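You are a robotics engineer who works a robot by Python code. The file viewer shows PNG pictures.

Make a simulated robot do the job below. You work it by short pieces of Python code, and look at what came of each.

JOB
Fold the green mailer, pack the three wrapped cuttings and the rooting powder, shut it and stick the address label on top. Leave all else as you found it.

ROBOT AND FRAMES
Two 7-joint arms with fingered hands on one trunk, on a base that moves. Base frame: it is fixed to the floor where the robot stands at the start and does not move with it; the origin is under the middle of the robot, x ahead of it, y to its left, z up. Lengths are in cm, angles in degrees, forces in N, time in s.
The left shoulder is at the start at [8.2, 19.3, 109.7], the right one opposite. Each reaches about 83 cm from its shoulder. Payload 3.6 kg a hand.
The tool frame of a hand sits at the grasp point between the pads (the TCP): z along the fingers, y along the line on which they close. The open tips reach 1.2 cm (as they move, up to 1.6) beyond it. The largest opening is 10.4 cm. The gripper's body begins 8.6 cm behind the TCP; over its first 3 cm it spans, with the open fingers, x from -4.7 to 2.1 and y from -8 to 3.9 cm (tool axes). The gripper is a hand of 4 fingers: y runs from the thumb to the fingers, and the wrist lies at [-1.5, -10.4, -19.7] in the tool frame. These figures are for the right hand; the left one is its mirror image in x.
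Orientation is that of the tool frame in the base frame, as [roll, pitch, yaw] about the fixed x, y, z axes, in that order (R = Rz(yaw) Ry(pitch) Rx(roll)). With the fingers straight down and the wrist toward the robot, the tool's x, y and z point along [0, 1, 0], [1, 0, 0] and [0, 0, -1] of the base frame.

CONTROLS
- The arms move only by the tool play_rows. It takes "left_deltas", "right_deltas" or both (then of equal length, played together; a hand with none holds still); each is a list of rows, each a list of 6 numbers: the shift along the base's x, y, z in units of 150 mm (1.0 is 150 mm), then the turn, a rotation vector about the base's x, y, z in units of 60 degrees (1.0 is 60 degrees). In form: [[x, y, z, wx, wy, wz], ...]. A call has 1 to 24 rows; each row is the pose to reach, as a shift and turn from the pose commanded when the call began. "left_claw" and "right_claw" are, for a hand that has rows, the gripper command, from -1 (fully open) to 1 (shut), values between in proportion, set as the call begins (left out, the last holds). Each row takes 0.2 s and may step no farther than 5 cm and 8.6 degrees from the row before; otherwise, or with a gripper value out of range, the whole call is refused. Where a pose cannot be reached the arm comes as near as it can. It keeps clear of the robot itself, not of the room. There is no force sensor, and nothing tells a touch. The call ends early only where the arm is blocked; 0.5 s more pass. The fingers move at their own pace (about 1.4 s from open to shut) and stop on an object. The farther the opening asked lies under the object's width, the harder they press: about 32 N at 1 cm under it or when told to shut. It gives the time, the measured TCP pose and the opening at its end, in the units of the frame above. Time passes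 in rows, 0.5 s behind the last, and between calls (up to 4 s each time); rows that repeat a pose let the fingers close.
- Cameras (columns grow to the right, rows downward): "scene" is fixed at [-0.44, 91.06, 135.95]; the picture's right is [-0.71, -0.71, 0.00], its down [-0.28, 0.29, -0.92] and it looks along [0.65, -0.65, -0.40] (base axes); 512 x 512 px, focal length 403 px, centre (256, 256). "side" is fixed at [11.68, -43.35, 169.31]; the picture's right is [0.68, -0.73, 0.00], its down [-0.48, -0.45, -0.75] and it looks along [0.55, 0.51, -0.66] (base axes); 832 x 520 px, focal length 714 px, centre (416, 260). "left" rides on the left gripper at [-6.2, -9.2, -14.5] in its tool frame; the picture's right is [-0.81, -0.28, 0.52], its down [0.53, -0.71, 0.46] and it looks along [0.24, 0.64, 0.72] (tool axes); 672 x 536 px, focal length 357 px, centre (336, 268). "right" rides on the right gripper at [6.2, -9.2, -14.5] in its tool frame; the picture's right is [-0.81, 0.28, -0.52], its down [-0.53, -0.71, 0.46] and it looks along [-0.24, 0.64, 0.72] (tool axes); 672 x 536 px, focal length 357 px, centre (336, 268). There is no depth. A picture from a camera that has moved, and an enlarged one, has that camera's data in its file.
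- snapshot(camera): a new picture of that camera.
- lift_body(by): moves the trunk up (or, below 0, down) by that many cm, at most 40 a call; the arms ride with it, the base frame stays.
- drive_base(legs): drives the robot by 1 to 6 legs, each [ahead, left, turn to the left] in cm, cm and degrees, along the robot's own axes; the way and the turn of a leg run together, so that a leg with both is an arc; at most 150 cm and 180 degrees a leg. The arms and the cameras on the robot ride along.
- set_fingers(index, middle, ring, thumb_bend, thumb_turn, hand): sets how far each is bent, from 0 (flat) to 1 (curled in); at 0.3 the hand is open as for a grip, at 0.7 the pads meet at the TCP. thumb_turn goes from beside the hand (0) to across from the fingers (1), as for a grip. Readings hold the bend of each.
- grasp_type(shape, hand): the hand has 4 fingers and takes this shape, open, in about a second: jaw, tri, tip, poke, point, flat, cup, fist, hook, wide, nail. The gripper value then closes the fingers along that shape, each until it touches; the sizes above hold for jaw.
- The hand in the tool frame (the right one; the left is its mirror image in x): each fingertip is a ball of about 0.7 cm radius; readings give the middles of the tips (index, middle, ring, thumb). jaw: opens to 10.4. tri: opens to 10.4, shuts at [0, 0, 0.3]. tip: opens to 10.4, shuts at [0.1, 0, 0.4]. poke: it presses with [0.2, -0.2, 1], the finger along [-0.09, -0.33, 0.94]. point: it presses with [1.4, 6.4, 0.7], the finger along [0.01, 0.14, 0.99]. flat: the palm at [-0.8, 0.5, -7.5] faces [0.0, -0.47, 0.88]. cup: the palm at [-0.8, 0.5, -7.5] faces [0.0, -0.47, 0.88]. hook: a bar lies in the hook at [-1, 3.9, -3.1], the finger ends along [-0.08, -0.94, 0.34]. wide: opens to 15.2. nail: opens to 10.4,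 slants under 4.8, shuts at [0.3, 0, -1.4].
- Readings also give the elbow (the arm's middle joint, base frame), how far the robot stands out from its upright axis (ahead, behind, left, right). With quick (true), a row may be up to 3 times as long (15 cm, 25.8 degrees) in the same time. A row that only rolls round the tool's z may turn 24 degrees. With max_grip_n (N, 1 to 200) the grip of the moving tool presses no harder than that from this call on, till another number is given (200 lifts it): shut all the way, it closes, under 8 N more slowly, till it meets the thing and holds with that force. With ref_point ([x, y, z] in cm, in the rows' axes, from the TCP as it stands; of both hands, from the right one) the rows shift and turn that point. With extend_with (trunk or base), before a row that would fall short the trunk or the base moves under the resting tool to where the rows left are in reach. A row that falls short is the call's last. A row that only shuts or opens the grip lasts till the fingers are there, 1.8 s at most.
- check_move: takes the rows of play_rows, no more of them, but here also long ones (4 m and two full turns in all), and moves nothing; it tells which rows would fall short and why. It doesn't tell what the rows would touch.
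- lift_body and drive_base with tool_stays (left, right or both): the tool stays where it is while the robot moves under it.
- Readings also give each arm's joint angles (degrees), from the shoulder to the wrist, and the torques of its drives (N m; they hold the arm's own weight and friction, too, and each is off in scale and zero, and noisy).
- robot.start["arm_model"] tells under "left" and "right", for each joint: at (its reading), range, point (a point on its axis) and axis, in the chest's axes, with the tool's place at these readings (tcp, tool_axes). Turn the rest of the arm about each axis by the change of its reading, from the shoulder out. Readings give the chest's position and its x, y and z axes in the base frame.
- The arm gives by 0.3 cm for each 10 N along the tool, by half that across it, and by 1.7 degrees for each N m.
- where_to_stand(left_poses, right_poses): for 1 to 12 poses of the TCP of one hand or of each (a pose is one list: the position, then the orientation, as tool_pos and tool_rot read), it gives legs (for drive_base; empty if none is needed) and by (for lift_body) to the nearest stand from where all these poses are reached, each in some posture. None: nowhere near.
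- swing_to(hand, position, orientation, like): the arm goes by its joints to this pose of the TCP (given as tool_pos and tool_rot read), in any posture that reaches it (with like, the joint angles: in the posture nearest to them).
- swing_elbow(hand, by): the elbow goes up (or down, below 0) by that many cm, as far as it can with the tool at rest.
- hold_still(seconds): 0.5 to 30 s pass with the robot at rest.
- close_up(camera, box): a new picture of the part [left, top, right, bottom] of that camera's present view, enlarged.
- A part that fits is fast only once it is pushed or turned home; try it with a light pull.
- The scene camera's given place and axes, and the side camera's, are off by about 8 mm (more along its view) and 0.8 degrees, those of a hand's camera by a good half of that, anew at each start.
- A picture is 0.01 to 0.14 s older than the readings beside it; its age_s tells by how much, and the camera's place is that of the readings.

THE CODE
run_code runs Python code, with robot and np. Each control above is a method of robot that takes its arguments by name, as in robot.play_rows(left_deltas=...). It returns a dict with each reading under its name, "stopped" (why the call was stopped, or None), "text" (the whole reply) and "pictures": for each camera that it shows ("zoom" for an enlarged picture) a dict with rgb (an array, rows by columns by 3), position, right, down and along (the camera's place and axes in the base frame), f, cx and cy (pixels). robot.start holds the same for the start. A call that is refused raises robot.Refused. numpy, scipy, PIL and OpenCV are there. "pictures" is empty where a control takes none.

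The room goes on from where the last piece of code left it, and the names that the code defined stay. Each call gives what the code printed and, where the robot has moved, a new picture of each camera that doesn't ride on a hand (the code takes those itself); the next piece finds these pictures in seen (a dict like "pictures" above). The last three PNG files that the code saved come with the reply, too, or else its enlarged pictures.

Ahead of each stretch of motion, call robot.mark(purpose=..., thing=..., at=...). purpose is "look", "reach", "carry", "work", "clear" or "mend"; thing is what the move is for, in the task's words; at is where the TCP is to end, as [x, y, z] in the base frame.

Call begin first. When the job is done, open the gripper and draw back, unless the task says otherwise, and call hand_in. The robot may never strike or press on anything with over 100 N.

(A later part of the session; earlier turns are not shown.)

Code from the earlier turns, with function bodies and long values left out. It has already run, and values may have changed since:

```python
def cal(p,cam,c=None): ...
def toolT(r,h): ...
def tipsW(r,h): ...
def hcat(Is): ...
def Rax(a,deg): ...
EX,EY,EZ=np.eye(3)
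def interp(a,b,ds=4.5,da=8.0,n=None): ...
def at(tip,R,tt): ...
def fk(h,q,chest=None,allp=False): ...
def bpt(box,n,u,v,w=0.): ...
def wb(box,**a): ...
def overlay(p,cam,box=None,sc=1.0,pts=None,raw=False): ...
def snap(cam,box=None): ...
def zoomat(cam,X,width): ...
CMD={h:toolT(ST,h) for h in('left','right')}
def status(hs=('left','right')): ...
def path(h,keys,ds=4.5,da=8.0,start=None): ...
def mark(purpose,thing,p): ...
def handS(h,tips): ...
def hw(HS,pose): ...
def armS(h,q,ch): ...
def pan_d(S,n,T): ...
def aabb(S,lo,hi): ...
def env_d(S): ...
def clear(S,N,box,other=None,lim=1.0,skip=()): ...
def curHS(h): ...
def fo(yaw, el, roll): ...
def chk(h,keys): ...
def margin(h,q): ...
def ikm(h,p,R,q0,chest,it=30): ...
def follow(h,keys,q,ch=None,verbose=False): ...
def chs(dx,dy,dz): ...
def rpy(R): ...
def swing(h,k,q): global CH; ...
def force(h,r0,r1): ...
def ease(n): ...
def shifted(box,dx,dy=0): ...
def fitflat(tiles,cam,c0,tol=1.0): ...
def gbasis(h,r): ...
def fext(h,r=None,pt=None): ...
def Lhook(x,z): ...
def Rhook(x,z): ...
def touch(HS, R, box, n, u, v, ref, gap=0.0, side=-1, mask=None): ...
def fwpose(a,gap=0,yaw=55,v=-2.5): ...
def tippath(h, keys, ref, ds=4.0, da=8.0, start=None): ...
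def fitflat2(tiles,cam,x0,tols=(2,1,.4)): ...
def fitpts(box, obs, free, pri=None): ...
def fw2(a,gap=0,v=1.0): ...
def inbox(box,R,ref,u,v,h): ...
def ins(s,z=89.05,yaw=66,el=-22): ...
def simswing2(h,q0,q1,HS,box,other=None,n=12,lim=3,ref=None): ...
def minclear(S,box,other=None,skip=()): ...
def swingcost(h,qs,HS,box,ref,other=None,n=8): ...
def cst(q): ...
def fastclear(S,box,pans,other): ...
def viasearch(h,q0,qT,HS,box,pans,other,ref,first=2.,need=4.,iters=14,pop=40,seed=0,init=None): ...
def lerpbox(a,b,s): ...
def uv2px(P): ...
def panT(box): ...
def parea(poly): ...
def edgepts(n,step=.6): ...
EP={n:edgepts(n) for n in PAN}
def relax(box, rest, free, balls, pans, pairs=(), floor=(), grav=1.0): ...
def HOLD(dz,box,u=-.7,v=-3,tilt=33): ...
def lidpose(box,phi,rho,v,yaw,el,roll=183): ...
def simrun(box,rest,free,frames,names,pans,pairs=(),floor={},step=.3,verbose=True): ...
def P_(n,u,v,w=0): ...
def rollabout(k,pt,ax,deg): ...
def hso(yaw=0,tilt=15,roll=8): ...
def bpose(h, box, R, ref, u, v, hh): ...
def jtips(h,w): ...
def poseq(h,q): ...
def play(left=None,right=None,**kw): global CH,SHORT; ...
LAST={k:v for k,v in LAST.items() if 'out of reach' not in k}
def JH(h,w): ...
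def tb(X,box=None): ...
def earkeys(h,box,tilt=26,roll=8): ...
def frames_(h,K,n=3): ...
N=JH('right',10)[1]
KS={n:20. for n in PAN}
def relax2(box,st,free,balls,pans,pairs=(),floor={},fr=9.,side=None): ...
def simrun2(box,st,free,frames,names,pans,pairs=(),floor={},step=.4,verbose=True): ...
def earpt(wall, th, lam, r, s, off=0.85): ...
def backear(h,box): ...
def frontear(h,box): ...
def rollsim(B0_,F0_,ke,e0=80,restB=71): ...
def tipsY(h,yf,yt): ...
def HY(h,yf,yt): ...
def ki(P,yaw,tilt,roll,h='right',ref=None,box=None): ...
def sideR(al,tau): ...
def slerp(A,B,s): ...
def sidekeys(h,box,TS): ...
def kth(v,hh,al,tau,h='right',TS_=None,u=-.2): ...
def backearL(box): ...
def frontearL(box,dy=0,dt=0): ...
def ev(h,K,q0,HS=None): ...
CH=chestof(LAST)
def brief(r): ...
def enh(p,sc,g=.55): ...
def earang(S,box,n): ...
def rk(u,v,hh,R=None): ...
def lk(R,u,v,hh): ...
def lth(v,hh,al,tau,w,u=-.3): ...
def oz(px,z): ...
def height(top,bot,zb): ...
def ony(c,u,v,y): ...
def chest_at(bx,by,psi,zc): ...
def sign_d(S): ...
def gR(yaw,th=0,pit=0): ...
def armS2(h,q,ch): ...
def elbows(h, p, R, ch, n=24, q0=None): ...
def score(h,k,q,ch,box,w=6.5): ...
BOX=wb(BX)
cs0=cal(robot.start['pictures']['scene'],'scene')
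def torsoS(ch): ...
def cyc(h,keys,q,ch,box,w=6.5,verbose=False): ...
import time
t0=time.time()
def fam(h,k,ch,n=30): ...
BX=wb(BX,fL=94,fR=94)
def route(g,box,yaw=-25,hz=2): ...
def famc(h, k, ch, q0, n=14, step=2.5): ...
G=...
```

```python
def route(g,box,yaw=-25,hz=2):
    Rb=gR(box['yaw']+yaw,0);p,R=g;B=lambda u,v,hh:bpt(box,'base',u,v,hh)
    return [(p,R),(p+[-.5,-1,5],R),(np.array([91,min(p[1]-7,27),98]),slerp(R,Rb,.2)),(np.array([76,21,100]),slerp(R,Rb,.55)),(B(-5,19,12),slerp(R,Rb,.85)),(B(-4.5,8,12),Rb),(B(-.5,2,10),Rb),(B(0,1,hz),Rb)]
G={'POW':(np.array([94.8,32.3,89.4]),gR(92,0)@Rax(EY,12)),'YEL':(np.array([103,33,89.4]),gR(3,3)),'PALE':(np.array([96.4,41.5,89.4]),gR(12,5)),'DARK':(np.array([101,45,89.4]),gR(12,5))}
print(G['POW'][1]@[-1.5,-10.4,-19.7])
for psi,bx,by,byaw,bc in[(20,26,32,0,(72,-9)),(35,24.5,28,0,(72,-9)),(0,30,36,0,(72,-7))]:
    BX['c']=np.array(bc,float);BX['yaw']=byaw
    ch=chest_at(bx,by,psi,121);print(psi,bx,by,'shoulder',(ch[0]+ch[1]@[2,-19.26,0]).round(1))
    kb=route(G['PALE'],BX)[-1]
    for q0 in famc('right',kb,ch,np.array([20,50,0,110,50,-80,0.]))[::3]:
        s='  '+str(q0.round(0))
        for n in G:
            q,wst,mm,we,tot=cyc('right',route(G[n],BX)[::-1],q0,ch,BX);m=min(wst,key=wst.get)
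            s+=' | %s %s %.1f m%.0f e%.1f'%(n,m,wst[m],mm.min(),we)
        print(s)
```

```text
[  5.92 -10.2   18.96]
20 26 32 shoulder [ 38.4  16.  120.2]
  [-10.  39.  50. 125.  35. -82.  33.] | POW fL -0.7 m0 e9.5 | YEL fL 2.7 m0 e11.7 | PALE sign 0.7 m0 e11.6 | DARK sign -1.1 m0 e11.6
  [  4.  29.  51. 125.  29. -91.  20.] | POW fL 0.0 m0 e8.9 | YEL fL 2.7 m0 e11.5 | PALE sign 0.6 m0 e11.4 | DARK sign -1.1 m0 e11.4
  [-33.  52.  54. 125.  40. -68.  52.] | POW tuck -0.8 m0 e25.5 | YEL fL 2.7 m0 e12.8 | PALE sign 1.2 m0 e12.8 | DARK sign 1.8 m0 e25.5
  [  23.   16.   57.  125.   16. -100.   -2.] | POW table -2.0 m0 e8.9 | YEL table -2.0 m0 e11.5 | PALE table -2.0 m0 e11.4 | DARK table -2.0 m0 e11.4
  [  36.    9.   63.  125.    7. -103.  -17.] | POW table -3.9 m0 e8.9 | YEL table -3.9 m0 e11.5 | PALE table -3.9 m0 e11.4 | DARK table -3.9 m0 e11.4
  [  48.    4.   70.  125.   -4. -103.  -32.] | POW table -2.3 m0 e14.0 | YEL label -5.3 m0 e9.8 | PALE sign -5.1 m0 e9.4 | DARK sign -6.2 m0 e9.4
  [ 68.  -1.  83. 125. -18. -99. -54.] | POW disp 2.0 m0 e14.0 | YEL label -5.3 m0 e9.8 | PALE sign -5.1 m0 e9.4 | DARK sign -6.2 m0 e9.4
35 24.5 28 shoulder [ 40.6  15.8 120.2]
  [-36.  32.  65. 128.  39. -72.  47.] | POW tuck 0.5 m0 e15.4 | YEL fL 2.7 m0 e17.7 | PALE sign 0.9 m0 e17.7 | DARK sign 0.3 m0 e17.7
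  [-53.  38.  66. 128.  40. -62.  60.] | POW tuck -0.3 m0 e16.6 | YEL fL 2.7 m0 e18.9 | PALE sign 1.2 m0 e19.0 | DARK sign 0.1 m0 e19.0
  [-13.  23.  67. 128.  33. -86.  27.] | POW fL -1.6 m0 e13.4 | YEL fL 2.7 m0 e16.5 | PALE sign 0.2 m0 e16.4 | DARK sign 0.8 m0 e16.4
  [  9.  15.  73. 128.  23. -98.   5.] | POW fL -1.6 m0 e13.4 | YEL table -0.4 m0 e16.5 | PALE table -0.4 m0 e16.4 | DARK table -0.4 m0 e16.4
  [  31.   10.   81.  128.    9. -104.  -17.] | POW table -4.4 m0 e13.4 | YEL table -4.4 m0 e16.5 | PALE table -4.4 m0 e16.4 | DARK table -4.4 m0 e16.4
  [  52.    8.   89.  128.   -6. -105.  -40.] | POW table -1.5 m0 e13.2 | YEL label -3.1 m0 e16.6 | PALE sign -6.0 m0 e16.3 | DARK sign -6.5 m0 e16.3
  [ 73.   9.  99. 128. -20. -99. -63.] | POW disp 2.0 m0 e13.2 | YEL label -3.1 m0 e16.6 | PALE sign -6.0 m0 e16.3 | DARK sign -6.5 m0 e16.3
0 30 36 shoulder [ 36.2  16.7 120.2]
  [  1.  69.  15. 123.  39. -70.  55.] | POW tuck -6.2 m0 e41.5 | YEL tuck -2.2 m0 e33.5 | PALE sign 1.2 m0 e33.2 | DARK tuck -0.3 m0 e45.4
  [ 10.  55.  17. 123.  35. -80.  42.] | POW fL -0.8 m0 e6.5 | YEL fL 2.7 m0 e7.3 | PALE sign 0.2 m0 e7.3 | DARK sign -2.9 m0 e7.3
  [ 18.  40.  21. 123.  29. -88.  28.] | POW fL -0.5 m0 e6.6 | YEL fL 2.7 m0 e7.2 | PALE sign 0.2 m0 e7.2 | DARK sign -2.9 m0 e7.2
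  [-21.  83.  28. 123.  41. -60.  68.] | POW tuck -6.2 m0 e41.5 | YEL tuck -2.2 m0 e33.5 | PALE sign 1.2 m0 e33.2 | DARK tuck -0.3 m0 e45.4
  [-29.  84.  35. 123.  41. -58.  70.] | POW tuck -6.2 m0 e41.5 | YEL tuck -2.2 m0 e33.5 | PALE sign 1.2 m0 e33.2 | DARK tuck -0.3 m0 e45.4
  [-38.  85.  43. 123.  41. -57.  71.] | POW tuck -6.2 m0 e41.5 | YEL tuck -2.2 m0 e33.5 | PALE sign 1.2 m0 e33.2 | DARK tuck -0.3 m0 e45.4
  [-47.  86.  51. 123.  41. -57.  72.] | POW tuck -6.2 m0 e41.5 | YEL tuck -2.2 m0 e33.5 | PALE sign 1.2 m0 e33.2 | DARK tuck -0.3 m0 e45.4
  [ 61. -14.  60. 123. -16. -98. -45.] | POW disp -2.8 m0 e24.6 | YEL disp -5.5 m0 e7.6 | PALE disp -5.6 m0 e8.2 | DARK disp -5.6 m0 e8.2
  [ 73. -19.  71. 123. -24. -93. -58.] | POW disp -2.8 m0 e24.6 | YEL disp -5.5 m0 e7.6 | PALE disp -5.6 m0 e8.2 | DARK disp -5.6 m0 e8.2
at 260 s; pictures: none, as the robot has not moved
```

```python
def route(g,box,yaw=25,hz=2):
    Rb=gR(box['yaw']+yaw,0);p,R=g;B=lambda u,v,hh:bpt(box,'base',u,v,hh)
    return [(p,R),(p+[-.5,-1,5],R),(np.array([93,min(p[1]-8,26),98]),slerp(R,Rb,.25)),(B(-12,5,11.5),slerp(R,Rb,.7)),(B(-2,1,11),Rb),(B(0,0,8),Rb),(B(0,0,hz),Rb)]
YB={'POW':110,'YEL':25,'PALE':30,'DARK':30}
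G={'POW':(np.array([94.8,32.3,89.4]),gR(92,0)@Rax(EY,-12)),'YEL':(np.array([103,33,89.4]),gR(3,3)),'PALE':(np.array([96.4,41.5,89.4]),gR(15,8)),'DARK':(np.array([101,45,89.4]),gR(15,8))}
for psi,bx,by,byaw,bc in[(30,25,30,-80,(80,-3)),(50,24,26,-80,(80,-3)),(50,24,32,-80,(80,0))]:
    BX['c']=np.array(bc,float);BX['yaw']=byaw
    ch=chest_at(bx,by,psi,122);print(psi,bx,by,'shoulder',(ch[0]+ch[1]@[2,-19.26,0]).round(1))
    kb=route(G['PALE'],BX)[-1]
    for q0 in famc('right',kb,ch,np.array([20,50,0,110,50,-80,0.]))[::3]:
        s='  '+str(q0.round(0))
        for n in G:
            q,wst,mm,we,tot=cyc('right',route(G[n],BX,YB[n])[::-1],q0,ch,BX);m=min(wst,key=wst.get)
            s+=' | %s %s %.1f m%.0f e%.1f'%(n,m,wst[m],mm.min(),we)
        print(s)
```

```text
30 25 30 shoulder [ 39.8  16.3 121.2]
  [  -3.   53.   32.  116.   22. -100.   81.] | POW lid 0.5 m2 e0.0 | YEL lid 2.2 m1 e0.0 | PALE lid 2.2 m5 e0.0 | DARK sign 0.6 m5 e0.0
  [   8.   42.   34.  116.   12. -104.   67.] | POW lid 0.5 m5 e0.0 | YEL lid 2.2 m0 e1.2 | PALE sign 2.0 m0 e0.4 | DARK sign 0.4 m0 e0.4
  [  17.   31.   37.  116.   -0. -106.   52.] | POW lid 0.5 m13 e0.0 | YEL table 0.7 m0 e6.3 | PALE table 0.8 m0 e3.6 | DARK sign 0.2 m0 e3.6
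  [  27.   21.   43.  116.  -12. -104.   37.] | POW table -1.6 m13 e0.0 | YEL table -1.6 m0 e2.1 | PALE sign -2.0 m0 e3.0 | DARK sign -3.4 m0 e3.0
  [-41.  74.  49. 116.  40. -85. 105.] | POW lid 0.4 m0 e0.3 | YEL lid 2.2 m0 e0.0 | PALE lid 2.2 m3 e0.0 | DARK lid 2.2 m0 e11.4
  [-50.  76.  55. 116.  41. -83. 107.] | POW lid 0.4 m0 e0.3 | YEL lid 2.2 m0 e0.3 | PALE lid 2.2 m0 e0.0 | DARK sign 2.0 m0 e11.4
  [-60.  77.  62. 116.  42. -82. 109.] | POW lid 0.4 m0 e0.3 | YEL lid 2.2 m0 e0.3 | PALE lid 2.2 m0 e0.0 | DARK sign 2.0 m0 e11.4
  [ 74.  -7.  78. 116. -47. -74. -13.] | POW disp -1.6 m0 e4.6 | YEL sign -1.7 m1 e0.0 | PALE sign -5.8 m1 e0.0 | DARK sign -6.0 m3 e0.0
50 24 26 shoulder [ 42.6  18.2 121.2]
  [-26.  36.  60. 120.  24. -98.  80.] | POW lid 0.5 m4 e0.0 | YEL lid 2.2 m1 e0.0 | PALE sign 2.2 m5 e0.0 | DARK sign 1.0 m5 e0.0
  [-41.  43.  61. 120.  32. -92.  93.] | POW lid 0.5 m0 e0.0 | YEL lid 2.2 m8 e0.0 | PALE lid 2.2 m9 e0.0 | DARK sign 1.6 m3 e0.0
  [  -5.   26.   63.  120.    8. -104.   58.] | POW lid 0.5 m15 e0.0 | YEL lid 2.2 m0 e2.4 | PALE lid 2.2 m0 e1.2 | DARK sign 1.8 m0 e1.2
  [   8.   21.   66.  120.   -3. -105.   43.] | POW table -0.7 m13 e0.0 | YEL disp -3.2 m0 e7.5 | PALE table -0.8 m0 e5.1 | DARK table -0.8 m0 e5.1
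  [  29.   14.   74.  120.  -19. -101.   21.] | POW table -3.0 m2 e0.0 | YEL disp -3.2 m0 e0.4 | PALE disp -3.6 m0 e0.8 | DARK sign -4.0 m0 e0.8
  [ 50.   9.  84. 120. -33. -91.   0.] | POW table -1.7 m0 e0.2 | YEL disp -4.6 m6 e0.0 | PALE sign -4.6 m3 e0.0 | DARK sign -4.8 m3 e0.0
  [ 72.   9.  95. 120. -42. -76. -18.] | POW disp -2.5 m0 e3.2 | YEL sign -3.2 m15 e0.0 | PALE sign -6.4 m14 e0.0 | DARK sign -6.2 m14 e0.0
50 24 32 shoulder [ 42.6  24.2 121.2]
  [-36.  38.  64. 117.  30. -91.  83.] | POW lid 0.5 m2 e0.0 | YEL lid 2.2 m10 e0.0 | PALE lid 2.2 m14 e0.0 | DARK sign 1.2 m11 e0.0
  [-21.  32.  65. 117.  21. -97.  69.] | POW lid 0.5 m17 e0.0 | YEL lid 2.2 m2 e0.0 | PALE sign 1.7 m6 e0.0 | DARK sign 0.6 m6 e0.0
  [-61.  47.  66. 117.  40. -78. 101.] | POW lid 0.5 m0 e0.0 | YEL lid 2.2 m0 e0.0 | PALE lid 2.2 m0 e0.0 | DARK sign 1.7 m0 e0.0
  [   7.   21.   71.  117.   -0. -102.   40.] | POW table -0.3 m16 e0.0 | YEL table -0.5 m0 e4.5 | PALE table -0.4 m0 e2.1 | DARK table -0.4 m0 e2.1
  [ 28.  16.  79. 117. -17. -99.  18.] | POW table -2.6 m2 e0.0 | YEL disp -5.3 m0 e0.4 | PALE disp -5.1 m0 e0.9 | DARK disp -5.1 m0 e0.9
  [ 50.  13.  88. 117. -30. -90.  -3.] | POW disp -3.8 m0 e0.2 | YEL disp -5.1 m6 e0.0 | PALE sign -6.0 m3 e0.0 | DARK sign -5.3 m3 e0.0
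  [ 73.  14.  98. 117. -41. -76. -22.] | POW disp -2.8 m0 e4.6 | YEL sign -5.2 m16 e0.0 | PALE sign -6.3 m16 e0.0 | DARK sign -6.3 m16 e0.0
at 260 s; pictures: none, as the robot has not moved
```

```python
KS.update(lid=19.3,fL=12.5,fR=12.5,tuck=18.4)
BOX=wb(BOX,fL=0,fR=0);BOX['c']=np.array([50.4,-4.3])
ps={c:snap(c) for c in ['side','left','right','scene']}
z=zoomat('side',bpt(BOX,'base',4,0,14),62);overlay(z,'side',BOX,1.5).save('a.png')
def fth(h,box,u,v,w,hh=15.6,yaw=0,tilt=18): return (*bpose(h,box,hso(yaw,tilt,0),jtips('right',w)[3],u,v,hh-.1),w)
PTH=[(10.8,-16.6),(7.5,-16.5),(5,-16.2),(3,-15.4),(2,-14.3),(1.8,-13),(2.6,-11.6),(3.8,-10.2),(4.2,-8.5),(4.8,-7.0)]
KF=[fth('right',BOX,u,v,7.5) for u,v in PTH]
print(list(EP.keys()))
for B_,kf in((87,12.5),(91,12.5),(91,17),(87,9)):
    KS['fR']=kf;print('B',B_,'kf',kf)
    out,st=simrun2(wb(BOX,B=B_),{'lid':-4},['lid','fR'],frames_('right',KF,n=1),N,['lid','fR'])
KS['fR']=12.5
```

```text
['base', 'F', 'B', 'eFL', 'eFR', 'eBL', 'eBR', 'lid', 'fL', 'fR', 'tuck', 'oL', 'sL', 'iL', 'oR', 'sR', 'iR']
B 87 kf 12.5
lid -4 fR -0 | 
lid 7 fR 12 | fR/thT 0.8
lid 19 fR 21 | fR/thT 1.3
lid 31 fR 24 | fR/thT 1.6
lid 39 fR 24 | fR/thT 1.7
lid 43 fR 23 | fR/thT 1.8
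lid 43 fR 11 | fR/thT 1.1
lid 38 fR 8 | lid/thT 0.9
lid 36 fR 6 | lid/thT 0.8
lid 33 fR 6 | lid/thT 0.4 fR/wrist 0.5
set {'lid': 1, 'fR': 0}
B 91 kf 12.5
lid -4 fR -0 | 
lid 2 fR 7 | fR/thT 0.6
lid 14 fR 16 | fR/thT 1.1
lid 26 fR 19 | fR/thT 1.4
lid 34 fR 20 | fR/thT 1.5
lid 37 fR 20 | fR/thT 1.6
lid 37 fR 11 | fR/thT 1.0
lid 31 fR 8 | lid/thT 0.8
lid 29 fR 6 | lid/thT 0.8
lid 25 fR 7 | fR/wrist 0.8
set {'lid': -4, 'fR': 0}
B 91 kf 17
lid -4 fR -0 | 
lid 4 fR 4 | fR/thT 0.7
lid 17 fR 11 | fR/thT 1.1
lid 29 fR 13 | fR/thT 1.4
lid 36 fR 14 | fR/thT 1.6
lid 38 fR 14 | fR/thT 1.6
lid 37 fR 10 | fR/thT 1.0
lid 31 fR 7 | lid/thT 0.8
lid 29 fR 6 | lid/thT 0.8
lid 26 fR 6 | fR/wrist 1.1
set {'lid': -4, 'fR': 0}
B 87 kf 9
lid -4 fR -0 | 
lid 3 fR 16 | fR/thT 0.7
lid 12 fR 29 | fR/thT 1.1
lid 22 fR 39 | fR/thT 1.5
lid 33 fR 39 | fR/thT 1.8
lid 42 fR 30 | fR/thT 1.9
lid 43 fR 12 | fR/thT 1.1
lid 38 fR 8 | lid/thT 0.9
lid 36 fR 7 | lid/thT 0.9
lid 33 fR 6 | lid/thT 0.5 fR/wrist 0.3
set {'lid': 1, 'fR': 0}
at 260 s; pictures: a.png
```

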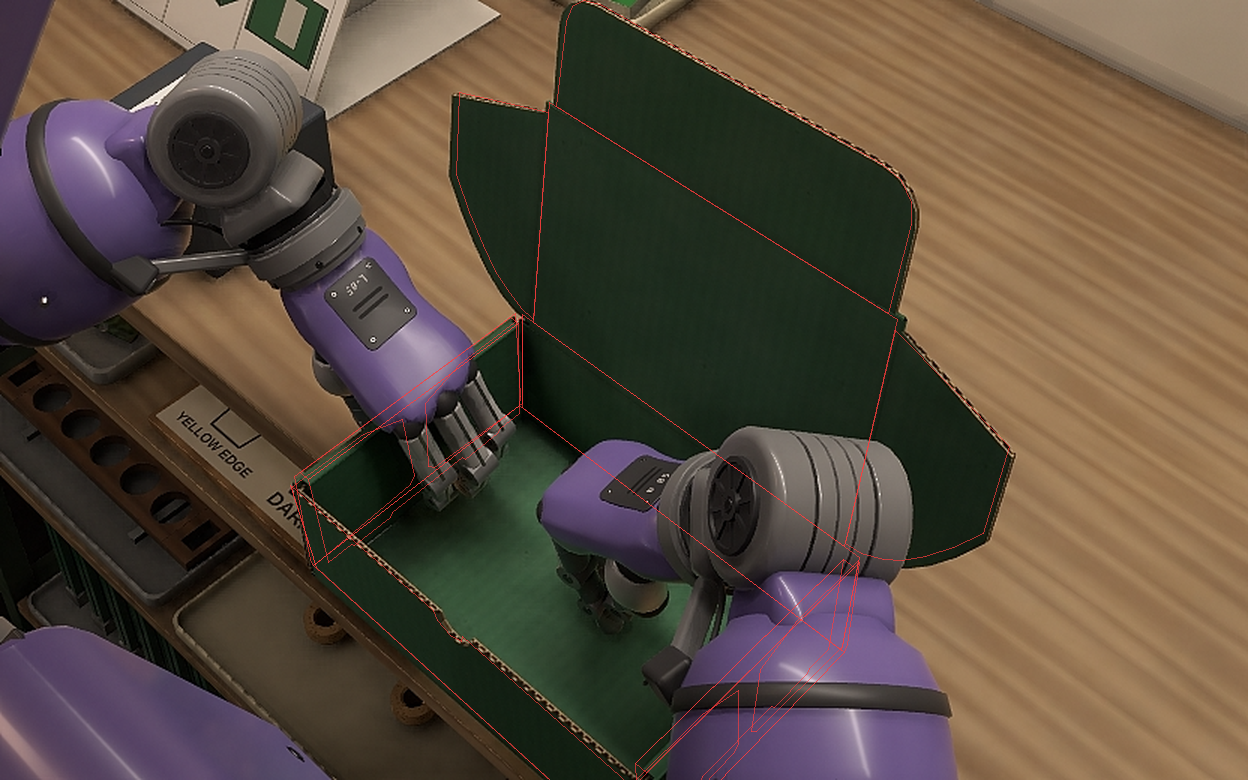

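```python
pr_,Rr_=CMD['right'];HR=curHS('right');piv=np.array(LAST['right_fingertips'][1])
for dt in (0,8,12,15):
    R2=Rax(EY,dt)@Rr_;k=at(pr_+Rr_@piv,R2,piv);q,e,P=ikm('right',*k,LAST['right_joint angles'],CH)
    S=np.vstack([hw(HR,(k[0]+[0,0,.8],k[1])),armS('right',q,CH)])
    print(dt,q.round(0),round(e,2),clear(S,N,BOX,lim=5,skip=('table','base','F','eFR','eBR','iR','oR')),tb(k[0]+np.array(LAST['right_fingertips'])@R2.T)[:,2].round(2))
R2=Rax(EY,12)@Rr_;kH=at(pr_+Rr_@piv,R2,piv);SH=hw(HR,(kH[0]+[0,0,.8],kH[1]))
def arc(uc,d,phis): return [(uc-d*np.sin(np.radians(f))+.85*np.cos(np.radians(f)),-11.11-d*np.cos(np.radians(f))-.85*np.sin(np.radians(f))) for f in phis]
PTH=[(11.2,-16.4)]+arc(8.0,5.0,[20,40,60,80])+arc(9.0,5.0,[100])+arc(10,4.9,[120,140])
print(np.round(PTH,1).tolist())
KF=[fth('left',BOX,u,v,7.5,17.2,0,22) for u,v in PTH]
for B_,kf in((87,12.5),(91,17)):
    KS['fL']=kf;print('B',B_,'kf',kf)
    fr_=[np.vstack([f,SH]) for f in frames_('left',KF,n=1)]
    out,st=simrun2(wb(BOX,B=B_),{'lid':-4},['lid','fL','fR'],fr_,N+['R'+n for n in N],['lid','fL','fR'])
KS['fL']=12.5
```

```text
0 [ 46.  26. -30. 113.  63. -85. -45.] 0.01 B:3.58(ring2) lid:3.66(palm) fR:4.52(wrist) sR:3.59(wrist) [0.34 0.36 0.98 0.64]
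8 [ 50.  24. -30. 106.  69. -90. -43.] 0.0 B:2.70(palm) lid:2.27(wrist) fR:2.00(wrist) tuck:3.46(wrist) sR:3.56(wrist) [0.56 0.36 0.74 0.75]
12 [ 52.  23. -30. 103.  71. -92. -42.] 0.01 B:2.07(palm) lid:1.24(wrist) fR:0.65(wrist) tuck:2.39(wrist) sR:3.46(wrist) [0.67 0.36 0.61 0.8 ]
15 [ 53.  22. -31. 100.  73. -93. -41.] 0.03 B:1.60(palm) lid:0.40(wrist) fR:-0.37(wrist) tuck:1.69(wrist) sR:3.35(wrist) [0.75 0.36 0.52 0.84]
[[11.2, -16.4], [7.1, -16.1], [5.4, -15.5], [4.1, -14.3], [3.2, -12.8], [3.9, -11.1], [5.3, -9.4], [6.2, -7.9]]
B 87 kf 12.5
lid -4 fL -0 fR -0 | 
lid -0 fL 28 fR -2 | fL/thT 1.5 fR/Rwrist 0.8
lid -0 fL 45 fR -4 | fL/thT 2.2 fR/Rwrist 1.0
lid 0 fL 63 fR -4 | fL/thT 2.3 fR/Rwrist 0.7
lid -0 fL 81 fR -4 | fL/thT 2.4 fR/Rwrist 0.2
lid -6 fL 98 fR -4 | fL/thT 2.7
lid -19 fL 112 fR -3 | fL/thT 2.4
lid -21 fL 126 fR -3 | lid/idx1 0.9 fL/thT 2.6
set {'lid': -4, 'fL': 60, 'fR': 0}
B 91 kf 17
lid -7 fL -0 fR -0 | 
lid -6 fL 26 fR -5 | fL/thT 2.0 fR/Rwrist 1.3
lid -6 fL 43 fR -8 | fL/thT 2.9 fR/Rwrist 1.6
lid -6 fL 62 fR -8 | fL/thT 3.2 fR/Rwrist 1.2
lid -6 fL 80 fR -8 | fL/thT 3.5 fR/Rwrist 0.5
lid -11 fL 98 fR -7 | fL/thT 3.9
lid -26 fL 112 fR -6 | fL/thT 3.3
lid -27 fL 127 fR -5 | lid/idx1 1.2 fL/thT 3.6
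set {'lid': -4, 'fL': 61, 'fR': 0}
at 260 s; pictures: none, as the robot has not moved
```

```python
k1=lk(sideR(179,6),0,11.85,10.3);k2=lk(sideR(179,5),0,11.85,10.0);k3=lk(sideR(179,5),0,11.85,8.4)
print(tb(CMD['left'][0]))
R2=Rax(EY,13)@Rr_;kH=at(pr_+Rr_@piv,R2,piv)
for k in (k1,k2,k3): print(clear(hw(JH('left',0 if k is not k1 else 3.0),k),N,BOX,lim=1.5))
print(chk('left',[k1,k2,k3]),chk('right',[kH]))
mark('work','left inner wall: press its top down',k3[0])
r=play(left=path('left',[k1],ds=3.0),right=tippath('right',[(*kH,3)],piv))
print(fext('right')[0])
r=play(left=path('left',[(*k2,2),(*k3,3)]),left_claw=1.0)
print(fext('left')[0],fext('right')[0]);status()
z=zoomat('side',bpt(BOX,'base',4,0,12),52);overlay(z,'side',BOX,1.5).save('a.png')
z=zoomat('right',bpt(BOX,'base',-4.1,11.3,.3),5)
hcat([enh(snap('left'),1,.6),enh(z,1,.5)]).save('b.png')
```

```text
[[-0.4  11.83  2.45]]

oL:1.05(thT) sL:0.90(idxT) iL:0.97(idxT)
eFL:0.92(idxT) eBL:0.82(ringT) oL:-0.46(thT) sL:-0.41(thT) iL:-0.34(idxT)
every row is in reach every row is in reach
[ 3.04 -1.07 21.32]
[-1.21 -1.89  6.42] [ 4.27 -0.92 20.94]
left pos [50.51  7.47 96.6 ] dev [ 0.01 -0.08  0.18] rot dev [-0.2 -0.2 -0. ] w 0.27 
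   q [ 51.6  32.6 -20.1 119.9  75.8 -97.1 -40.9] tau [10.77  4.69  4.88  2.59 -0.33 -0.08 -0.04] elb [31.13, 32.49, 100.02] 
   tips [[49.87, 6.4, 96.14], [51.62, 6.44, 96.4], [53.29, 6.98, 96.77], [50.55, 8.37, 96.31]]
right pos [51.4  -6.48 89.45] dev [0.15 0.23 0.66] rot dev [ 0.35 -0.81  0.12] w 0.0 
   q [ 52.9  22.6 -30.2 102.7  71.6 -92.4 -41.1] tau [ 4.4   4.48  0.19  0.9  -0.41 -1.08 -0.05] elb [32.56, -32.43, 98.02] 
   tips [[50.77, -6.78, 89.3], [52.37, -5.89, 89.07], [54.11, -6.63, 89.3], [51.66, -6.28, 89.56]]
t 262.8 chest [13.84, -2.93, 122.92]
at 263 s; pictures: scene, side, a.png, b.png
```

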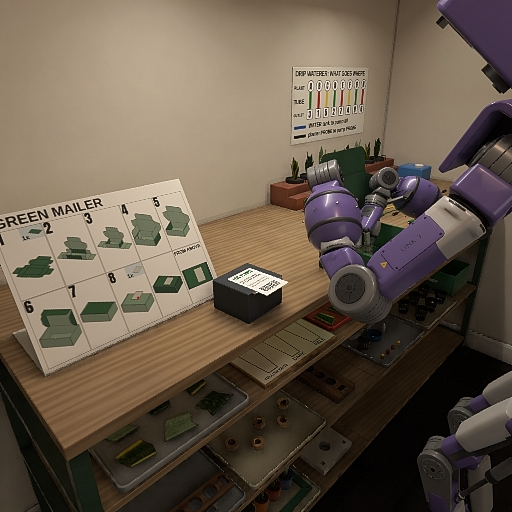

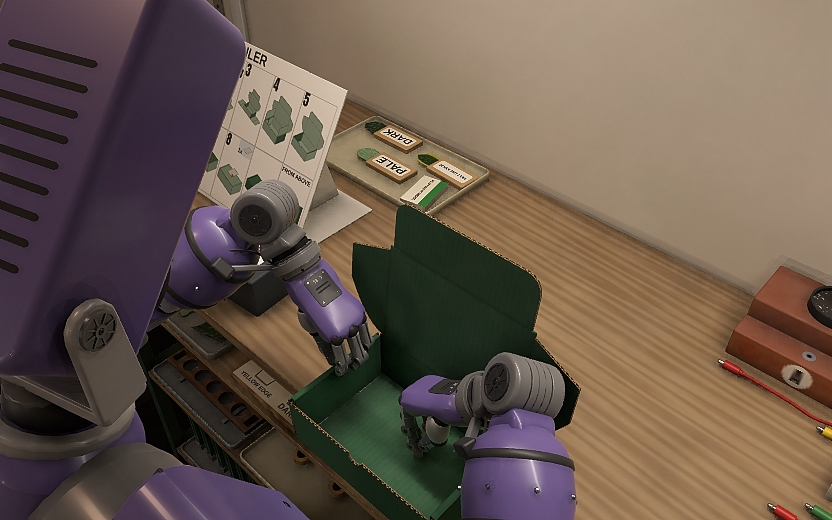

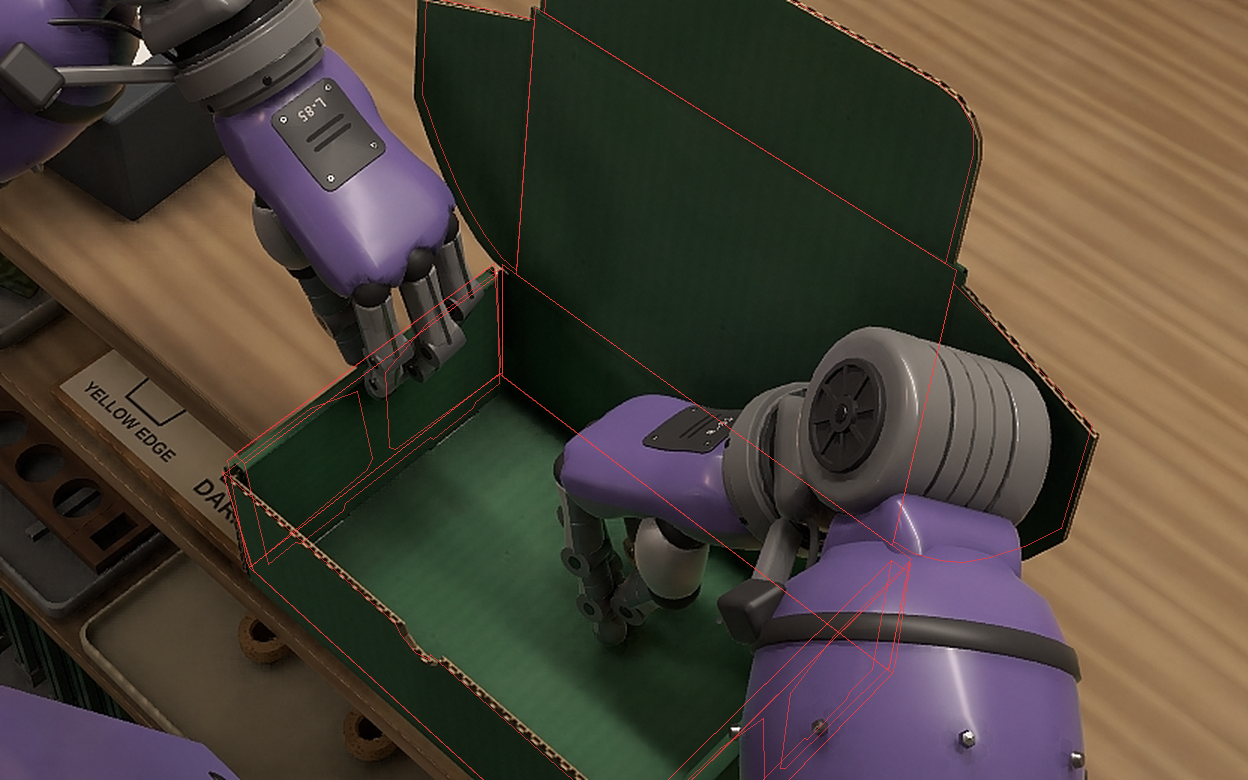

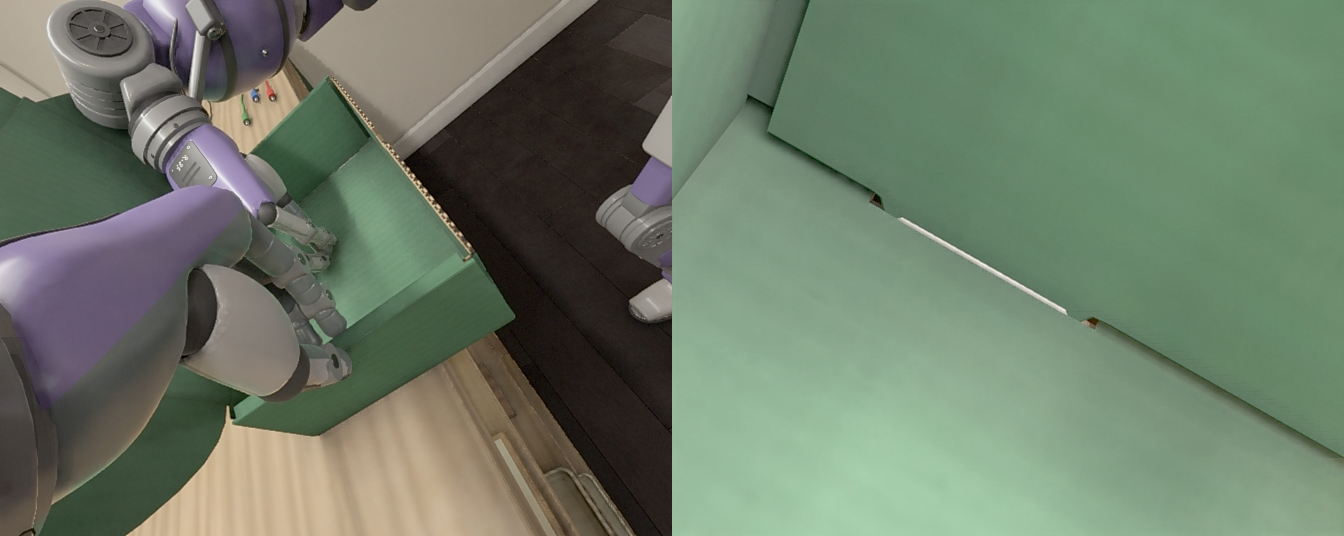

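```python
WF=6.4
def flapkeys(h,box,Rs,start_uvh):
    Rf=hso(0,22,0);hk=lambda R,u,v,hh:(*bpose(h,box,R,[0,0,0],u,-v,hh-.1),WF)
    A=[hk(slerp(Rs,Rf,.08),start_uvh[0],start_uvh[1]+.4,11.5),hk(slerp(Rs,Rf,.45),1.5,17.5,15),hk(slerp(Rs,Rf,.85),6.5,20.6,17),fth(h,box,11.6,-19.8,WF,17.2,0,22),fth(h,box,11.5,-16.4,WF,17.2,0,22)]
    B=[fth(h,box,u,v,WF,17.2,0,22) for u,v in[(7.1,-16.1),(5.4,-15.5),(4.1,-14.3),(3.3,-12.8),(3.9,-11.1),(4.3,-9.6)]]
    C=[(*bpose(h,box,Rf,[0,0,0],8.9,-6.9,17.1),1.4)]
    return A,B,C
A_,B_,C_=flapkeys('left',BOX,sideR(179,5),(0,11.85))
Q=ev('left',A_+B_+C_,LAST['left_joint angles'])
print(Q.round(0))
RH=np.vstack([hw(curHS('right'),toolT(LAST,'right')),armS('right',LAST['right_joint angles'],CH)])
for k in path('left',[k[:2] for k in A_],ds=2.5): print(tb(k[0]).round(1),clear(hw(JH('left',WF),k),N,BOX,RH,lim=1.5))
print(clear(hw(JH('left',1.4),C_[0]),N,wb(BOX,fL=165),RH,lim=3))
print(chk('left',A_+B_+C_))
```

```text
q2 [32 35 31 27 25 26 26 25 24 23 21 18] 
 q5 [81 92 89 81 78 78 78 76 74 71 69 63] 
 q6 [-98 -92 -81 -74 -72 -72 -72 -72 -71 -70 -70 -68] 
 clr [8.7 8.  6.7 3.4 3.1 4.8 5.6 6.2 6.7 6.6 6.7 7.3] 0.0
[[ 53.  32. -16. 119.  81. -98. -33.]
 [ 44.  35.   4. 112.  92. -92. -12.]
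 [ 38.  31.  14. 107.  89. -81.  18.]
 [ 49.  27.   8.  93.  81. -74.  28.]
 [ 48.  25.   5.  97.  78. -72.  32.]
 [ 40.  26.   8. 108.  78. -72.  36.]
 [ 37.  26.   9. 112.  78. -72.  38.]
 [ 35.  25.   9. 116.  76. -72.  40.]
 [ 34.  24.   8. 119.  74. -71.  42.]
 [ 35.  23.   5. 119.  71. -70.  43.]
 [ 36.  21.   3. 119.  69. -70.  44.]
 [ 38.  18.  -2. 119.  63. -68.  47.]]
[[-0. 12. 10.]] 
[[-0.  12.2 11.5]] 
[[ 0.2 13.1 12.1]] 
[[ 0.5 14.  12.7]] 
[[ 0.7 14.9 13.2]] 
[[ 1.  15.7 13.8]] 
[[ 1.2 16.6 14.4]] 
[[ 1.5 17.5 15. ]] fL:1.34(ring1)
[[ 2.3 18.  15.3]] fL:0.73(ring2)
[[ 3.2 18.5 15.7]] fL:-0.00(ring2)
[[ 4. 19. 16.]] fL:-0.13(ringT)
[[ 4.8 19.6 16.3]] fL:-0.15(midT)
[[ 5.7 20.1 16.7]] fL:-0.35(idxT)
[[ 6.5 20.6 17. ]] fL:0.38(idxT)
[[ 8.8 20.6 17.1]] 
[[11.  20.5 17.2]] 
[[13.3 20.5 17.3]] fL:1.48(thT)
[[15.6 20.4 17.5]] 
[[15.5 18.7 17.5]] fL:1.30(thT)
[[15.5 17.  17.5]] fL:0.95(th2)
lid:0.02(idxT) fL:-0.17(thT) tuck:2.58(idxs0)
every row is in reach
at 263 s; pictures: scene, side
```

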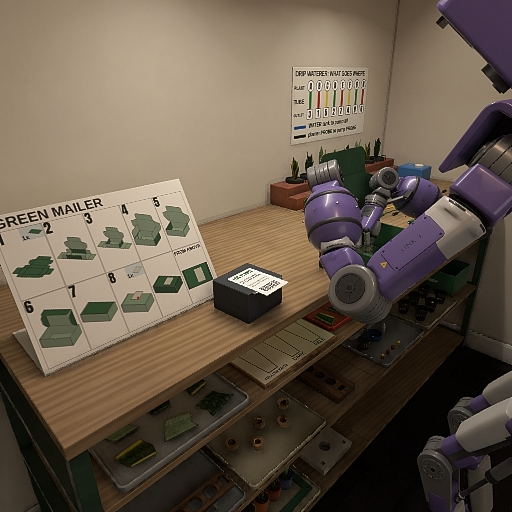

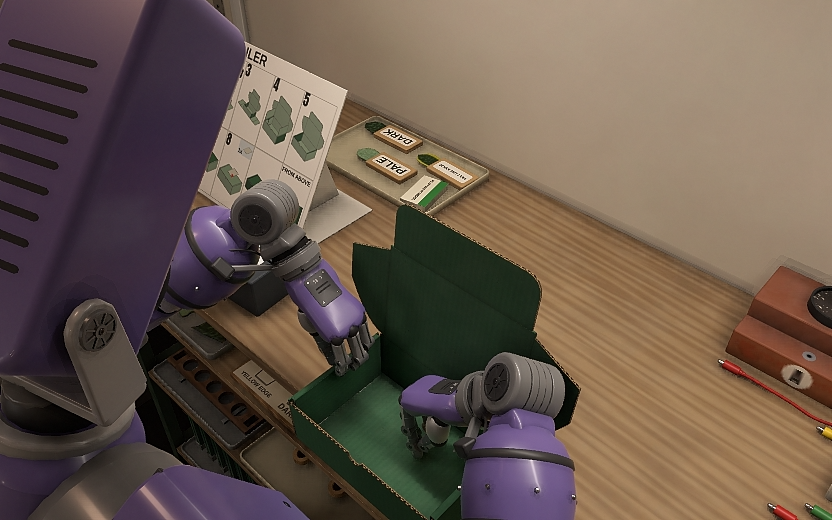

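```python
def flapkeys(h,box,Rs,start_uvh):
    Rf=hso(0,22,0);hk=lambda R,u,v,hh:(*bpose(h,box,R,[0,0,0],u,-v,hh-.1),WF)
    A=[hk(slerp(Rs,Rf,.08),start_uvh[0]-.2,start_uvh[1]+.6,11.5),hk(slerp(Rs,Rf,.45),-.3,18.5,15),hk(slerp(Rs,Rf,.85),4.2,21.8,17),fth(h,box,10.6,-20.2,WF,17.2,0,22),fth(h,box,11.6,-18.8,WF,17.2,0,22),fth(h,box,11.2,-16.4,WF,17.2,0,22)]
    B=[fth(h,box,u,v,WF,17.2,0,22) for u,v in[(7.1,-16.1),(5.4,-15.5),(4.1,-14.3),(3.3,-12.8),(3.9,-11.1),(4.3,-9.6)]]
    C=[(*bpose(h,box,Rf,[0,0,0],8.9,-6.9,17.1),1.4)]
    return A,B,C
A_,B_,C_=flapkeys('left',BOX,sideR(179,5),(0,11.85))
rows=path('left',[k[:2] for k in A_],ds=4)
print(len(rows),[clear(hw(JH('left',WF),k),N,BOX,RH,lim=1.0) for k in path('left',[k[:2] for k in A_],ds=1.5)])
ok=all(clear(hw(JH('left',WF),k),N,BOX,RH,lim=.55)=='' for k in path('left',[k[:2] for k in A_],ds=1.5)[1:])
if ok:
    mark('reach','left side flap of the lid',A_[-1][0])
    r=play(left=rows,left_claw=1-2*WF/10.4)
    print(tb(tipsW(LAST,'left')).round(2).tolist(),LAST['left_joint angles'],LAST['left_elbow'])
    z=zoomat('side',bpt(BOX,'base',4,6,14),52);overlay(z,'side',BOX,1.5).save('a.png')
    hcat([overlay(snap('left'),'left',BOX),overlay(snap('right'),'right',BOX)]).save('b.png')
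```

```text
19 ['', '', '', '', '', '', '', '', '', '', '', '', '', '', '', '', '', '', '', '', '', '', '', '', '', 'fL:0.66(th2)']
[[19.01, 16.49, 17.75], [18.94, 17.08, 16.22], [18.99, 18.09, 14.79], [11.1, 16.76, 17.3]] [47.6, 25.4, 4.4, 97.7, 78.0, -71.4, 32.3] [29.92, 29.71, 97.86]
at 267 s; pictures: scene, side, a.png, b.png
```

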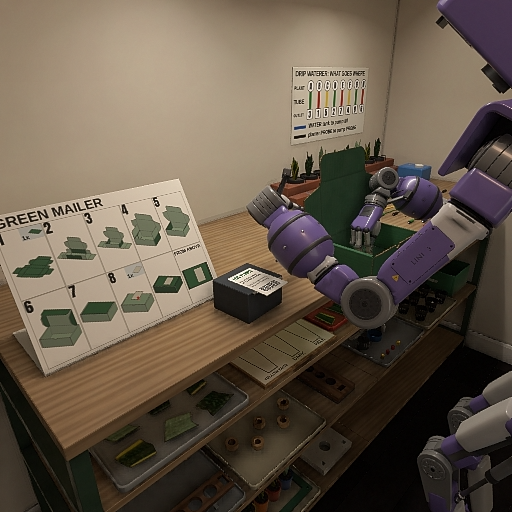

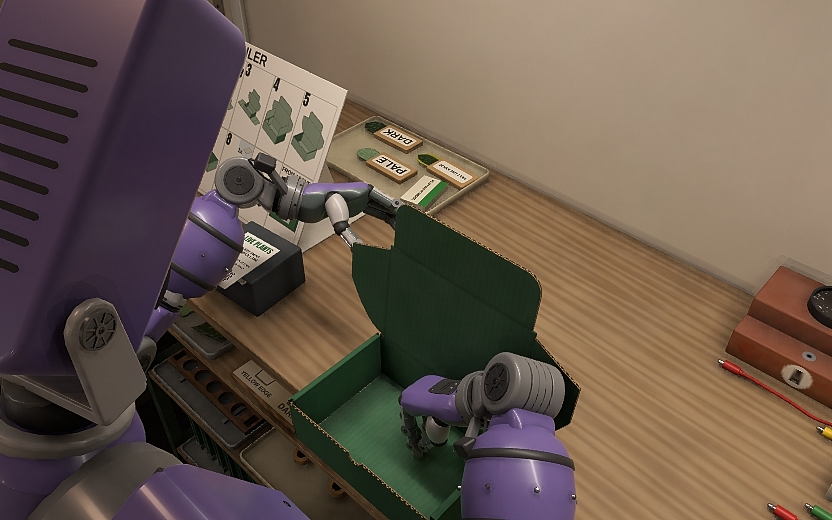

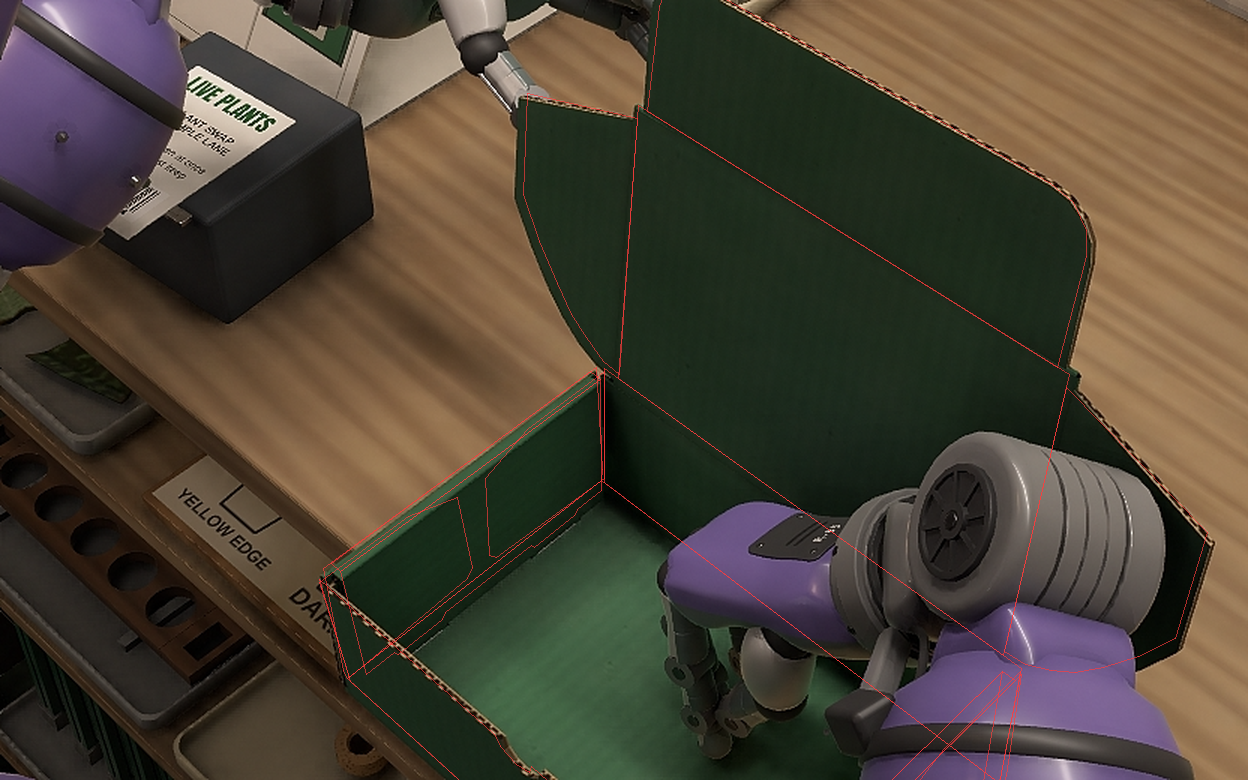

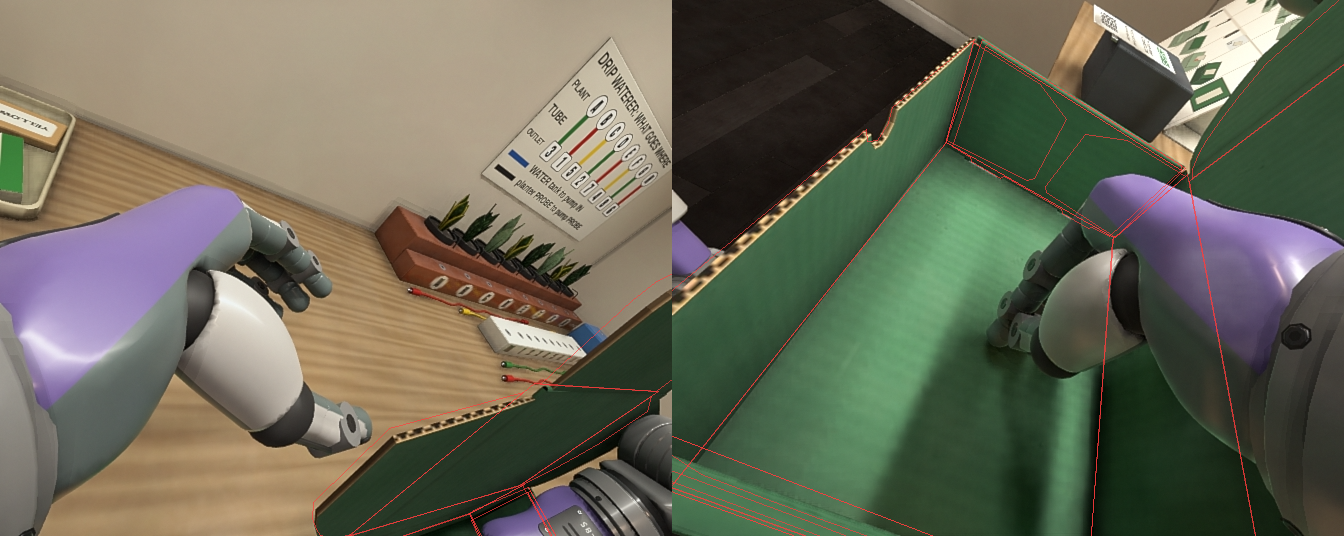

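```python
sh=lambda k,d:(k[0]+np.array(d),k[1])
mark('work','left side flap of the lid: fold in',C_[0][0])
r=play(left=path('left',[sh(k,[0,-.3,0]) for k in B_[:3]],ds=1.8))
print(tb(tipsW(LAST,'left')).round(2).tolist(),fext('left')[0],fext('right')[0])
bb=wb(BOX,lid=0,fL=63)
z=zoomat('side',bpt(BOX,'base',4,4,14),56);overlay(z,'side',bb,1.5).save('a.png')
hcat([overlay(snap('left'),'left',bb),overlay(snap('right'),'right',bb)]).save('b.png')
```

```text
[[11.99, 14.34, 17.84], [11.92, 14.93, 16.31], [11.97, 15.94, 14.87], [4.08, 14.61, 17.37]] [2.55 1.99 0.68] [ 0.75 -1.47 20.88]
at 269 s; pictures: scene, side, a.png, b.png
```

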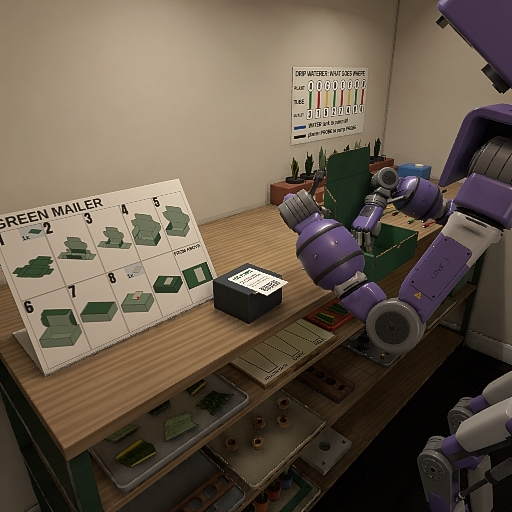

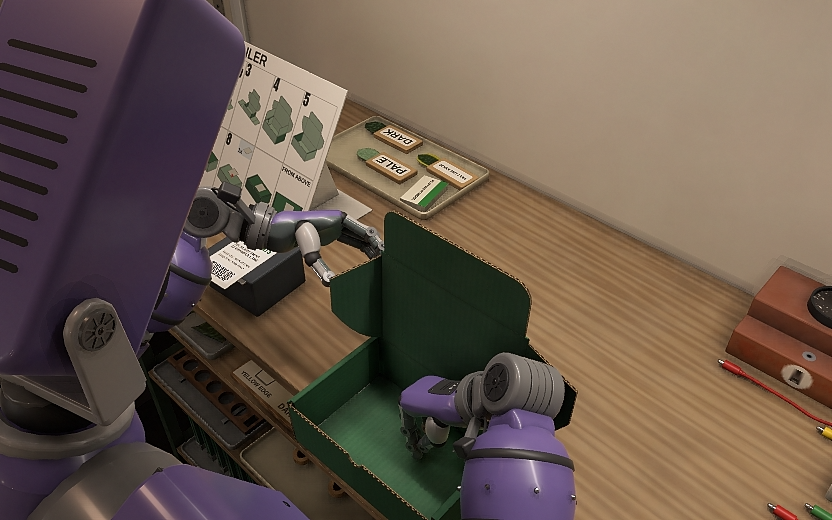

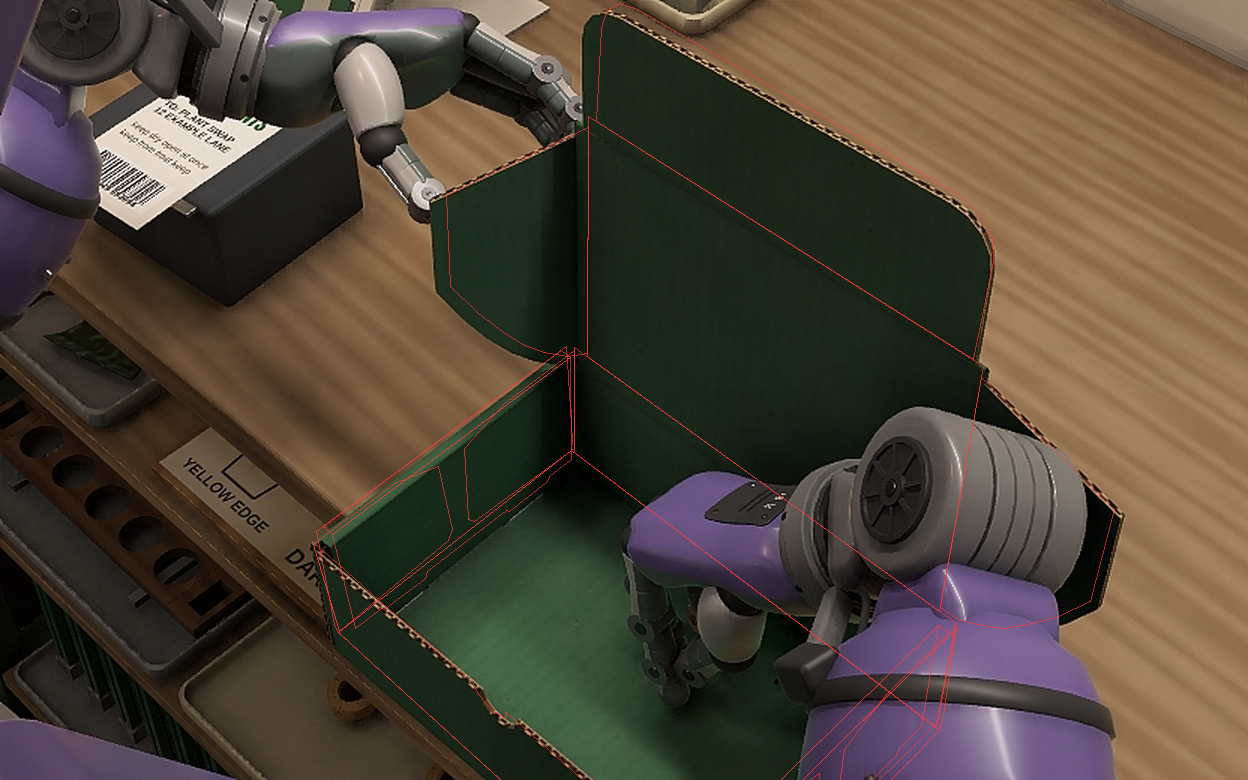

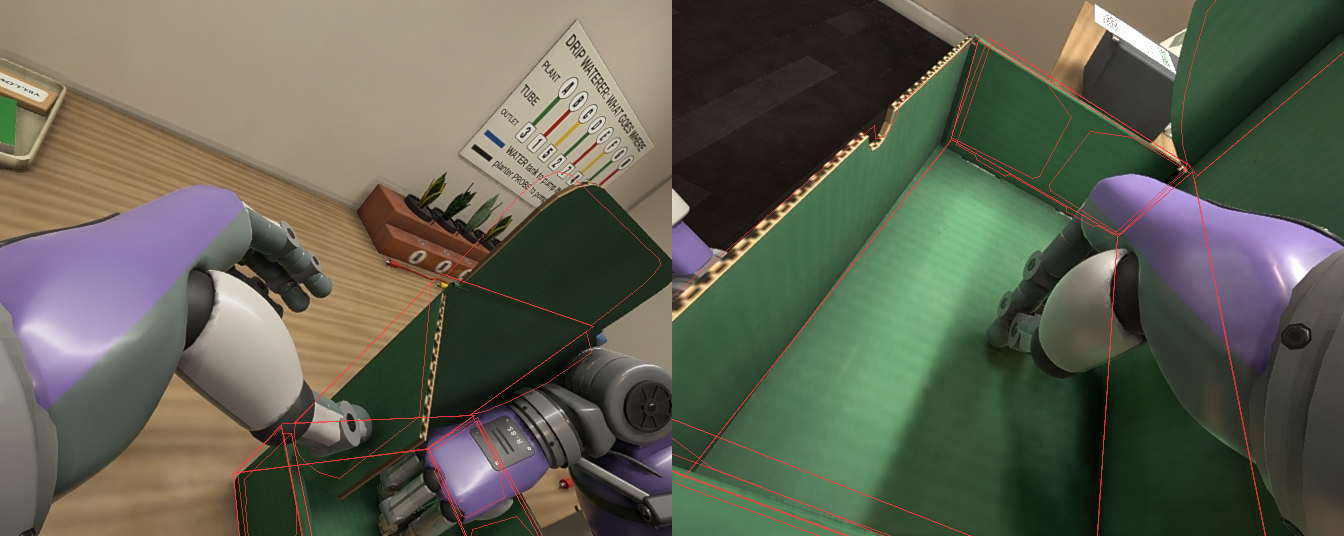

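```python
r=play(left=path('left',[sh(k,[-.2,-.3,0]) for k in B_[3:]],ds=1.8))
print(tb(tipsW(LAST,'left')).round(2).tolist(),fext('left')[0],fext('right')[0])
bb=wb(BOX,lid=-10,fL=112)
z=zoomat('side',bpt(BOX,'base',4,4,14),56);overlay(z,'side',bb,1.5).save('a.png')
hcat([overlay(snap('left'),'left',bb),overlay(snap('right'),'right',bb)]).save('b.png')
```

```text
[[12.02, 9.55, 17.82], [11.94, 10.14, 16.29], [12.0, 11.14, 14.85], [4.01, 9.84, 17.48]] [-0.72  1.1   1.97] [ 1.1  -1.73 21.02]
at 270 s; pictures: scene, side, a.png, b.png
```

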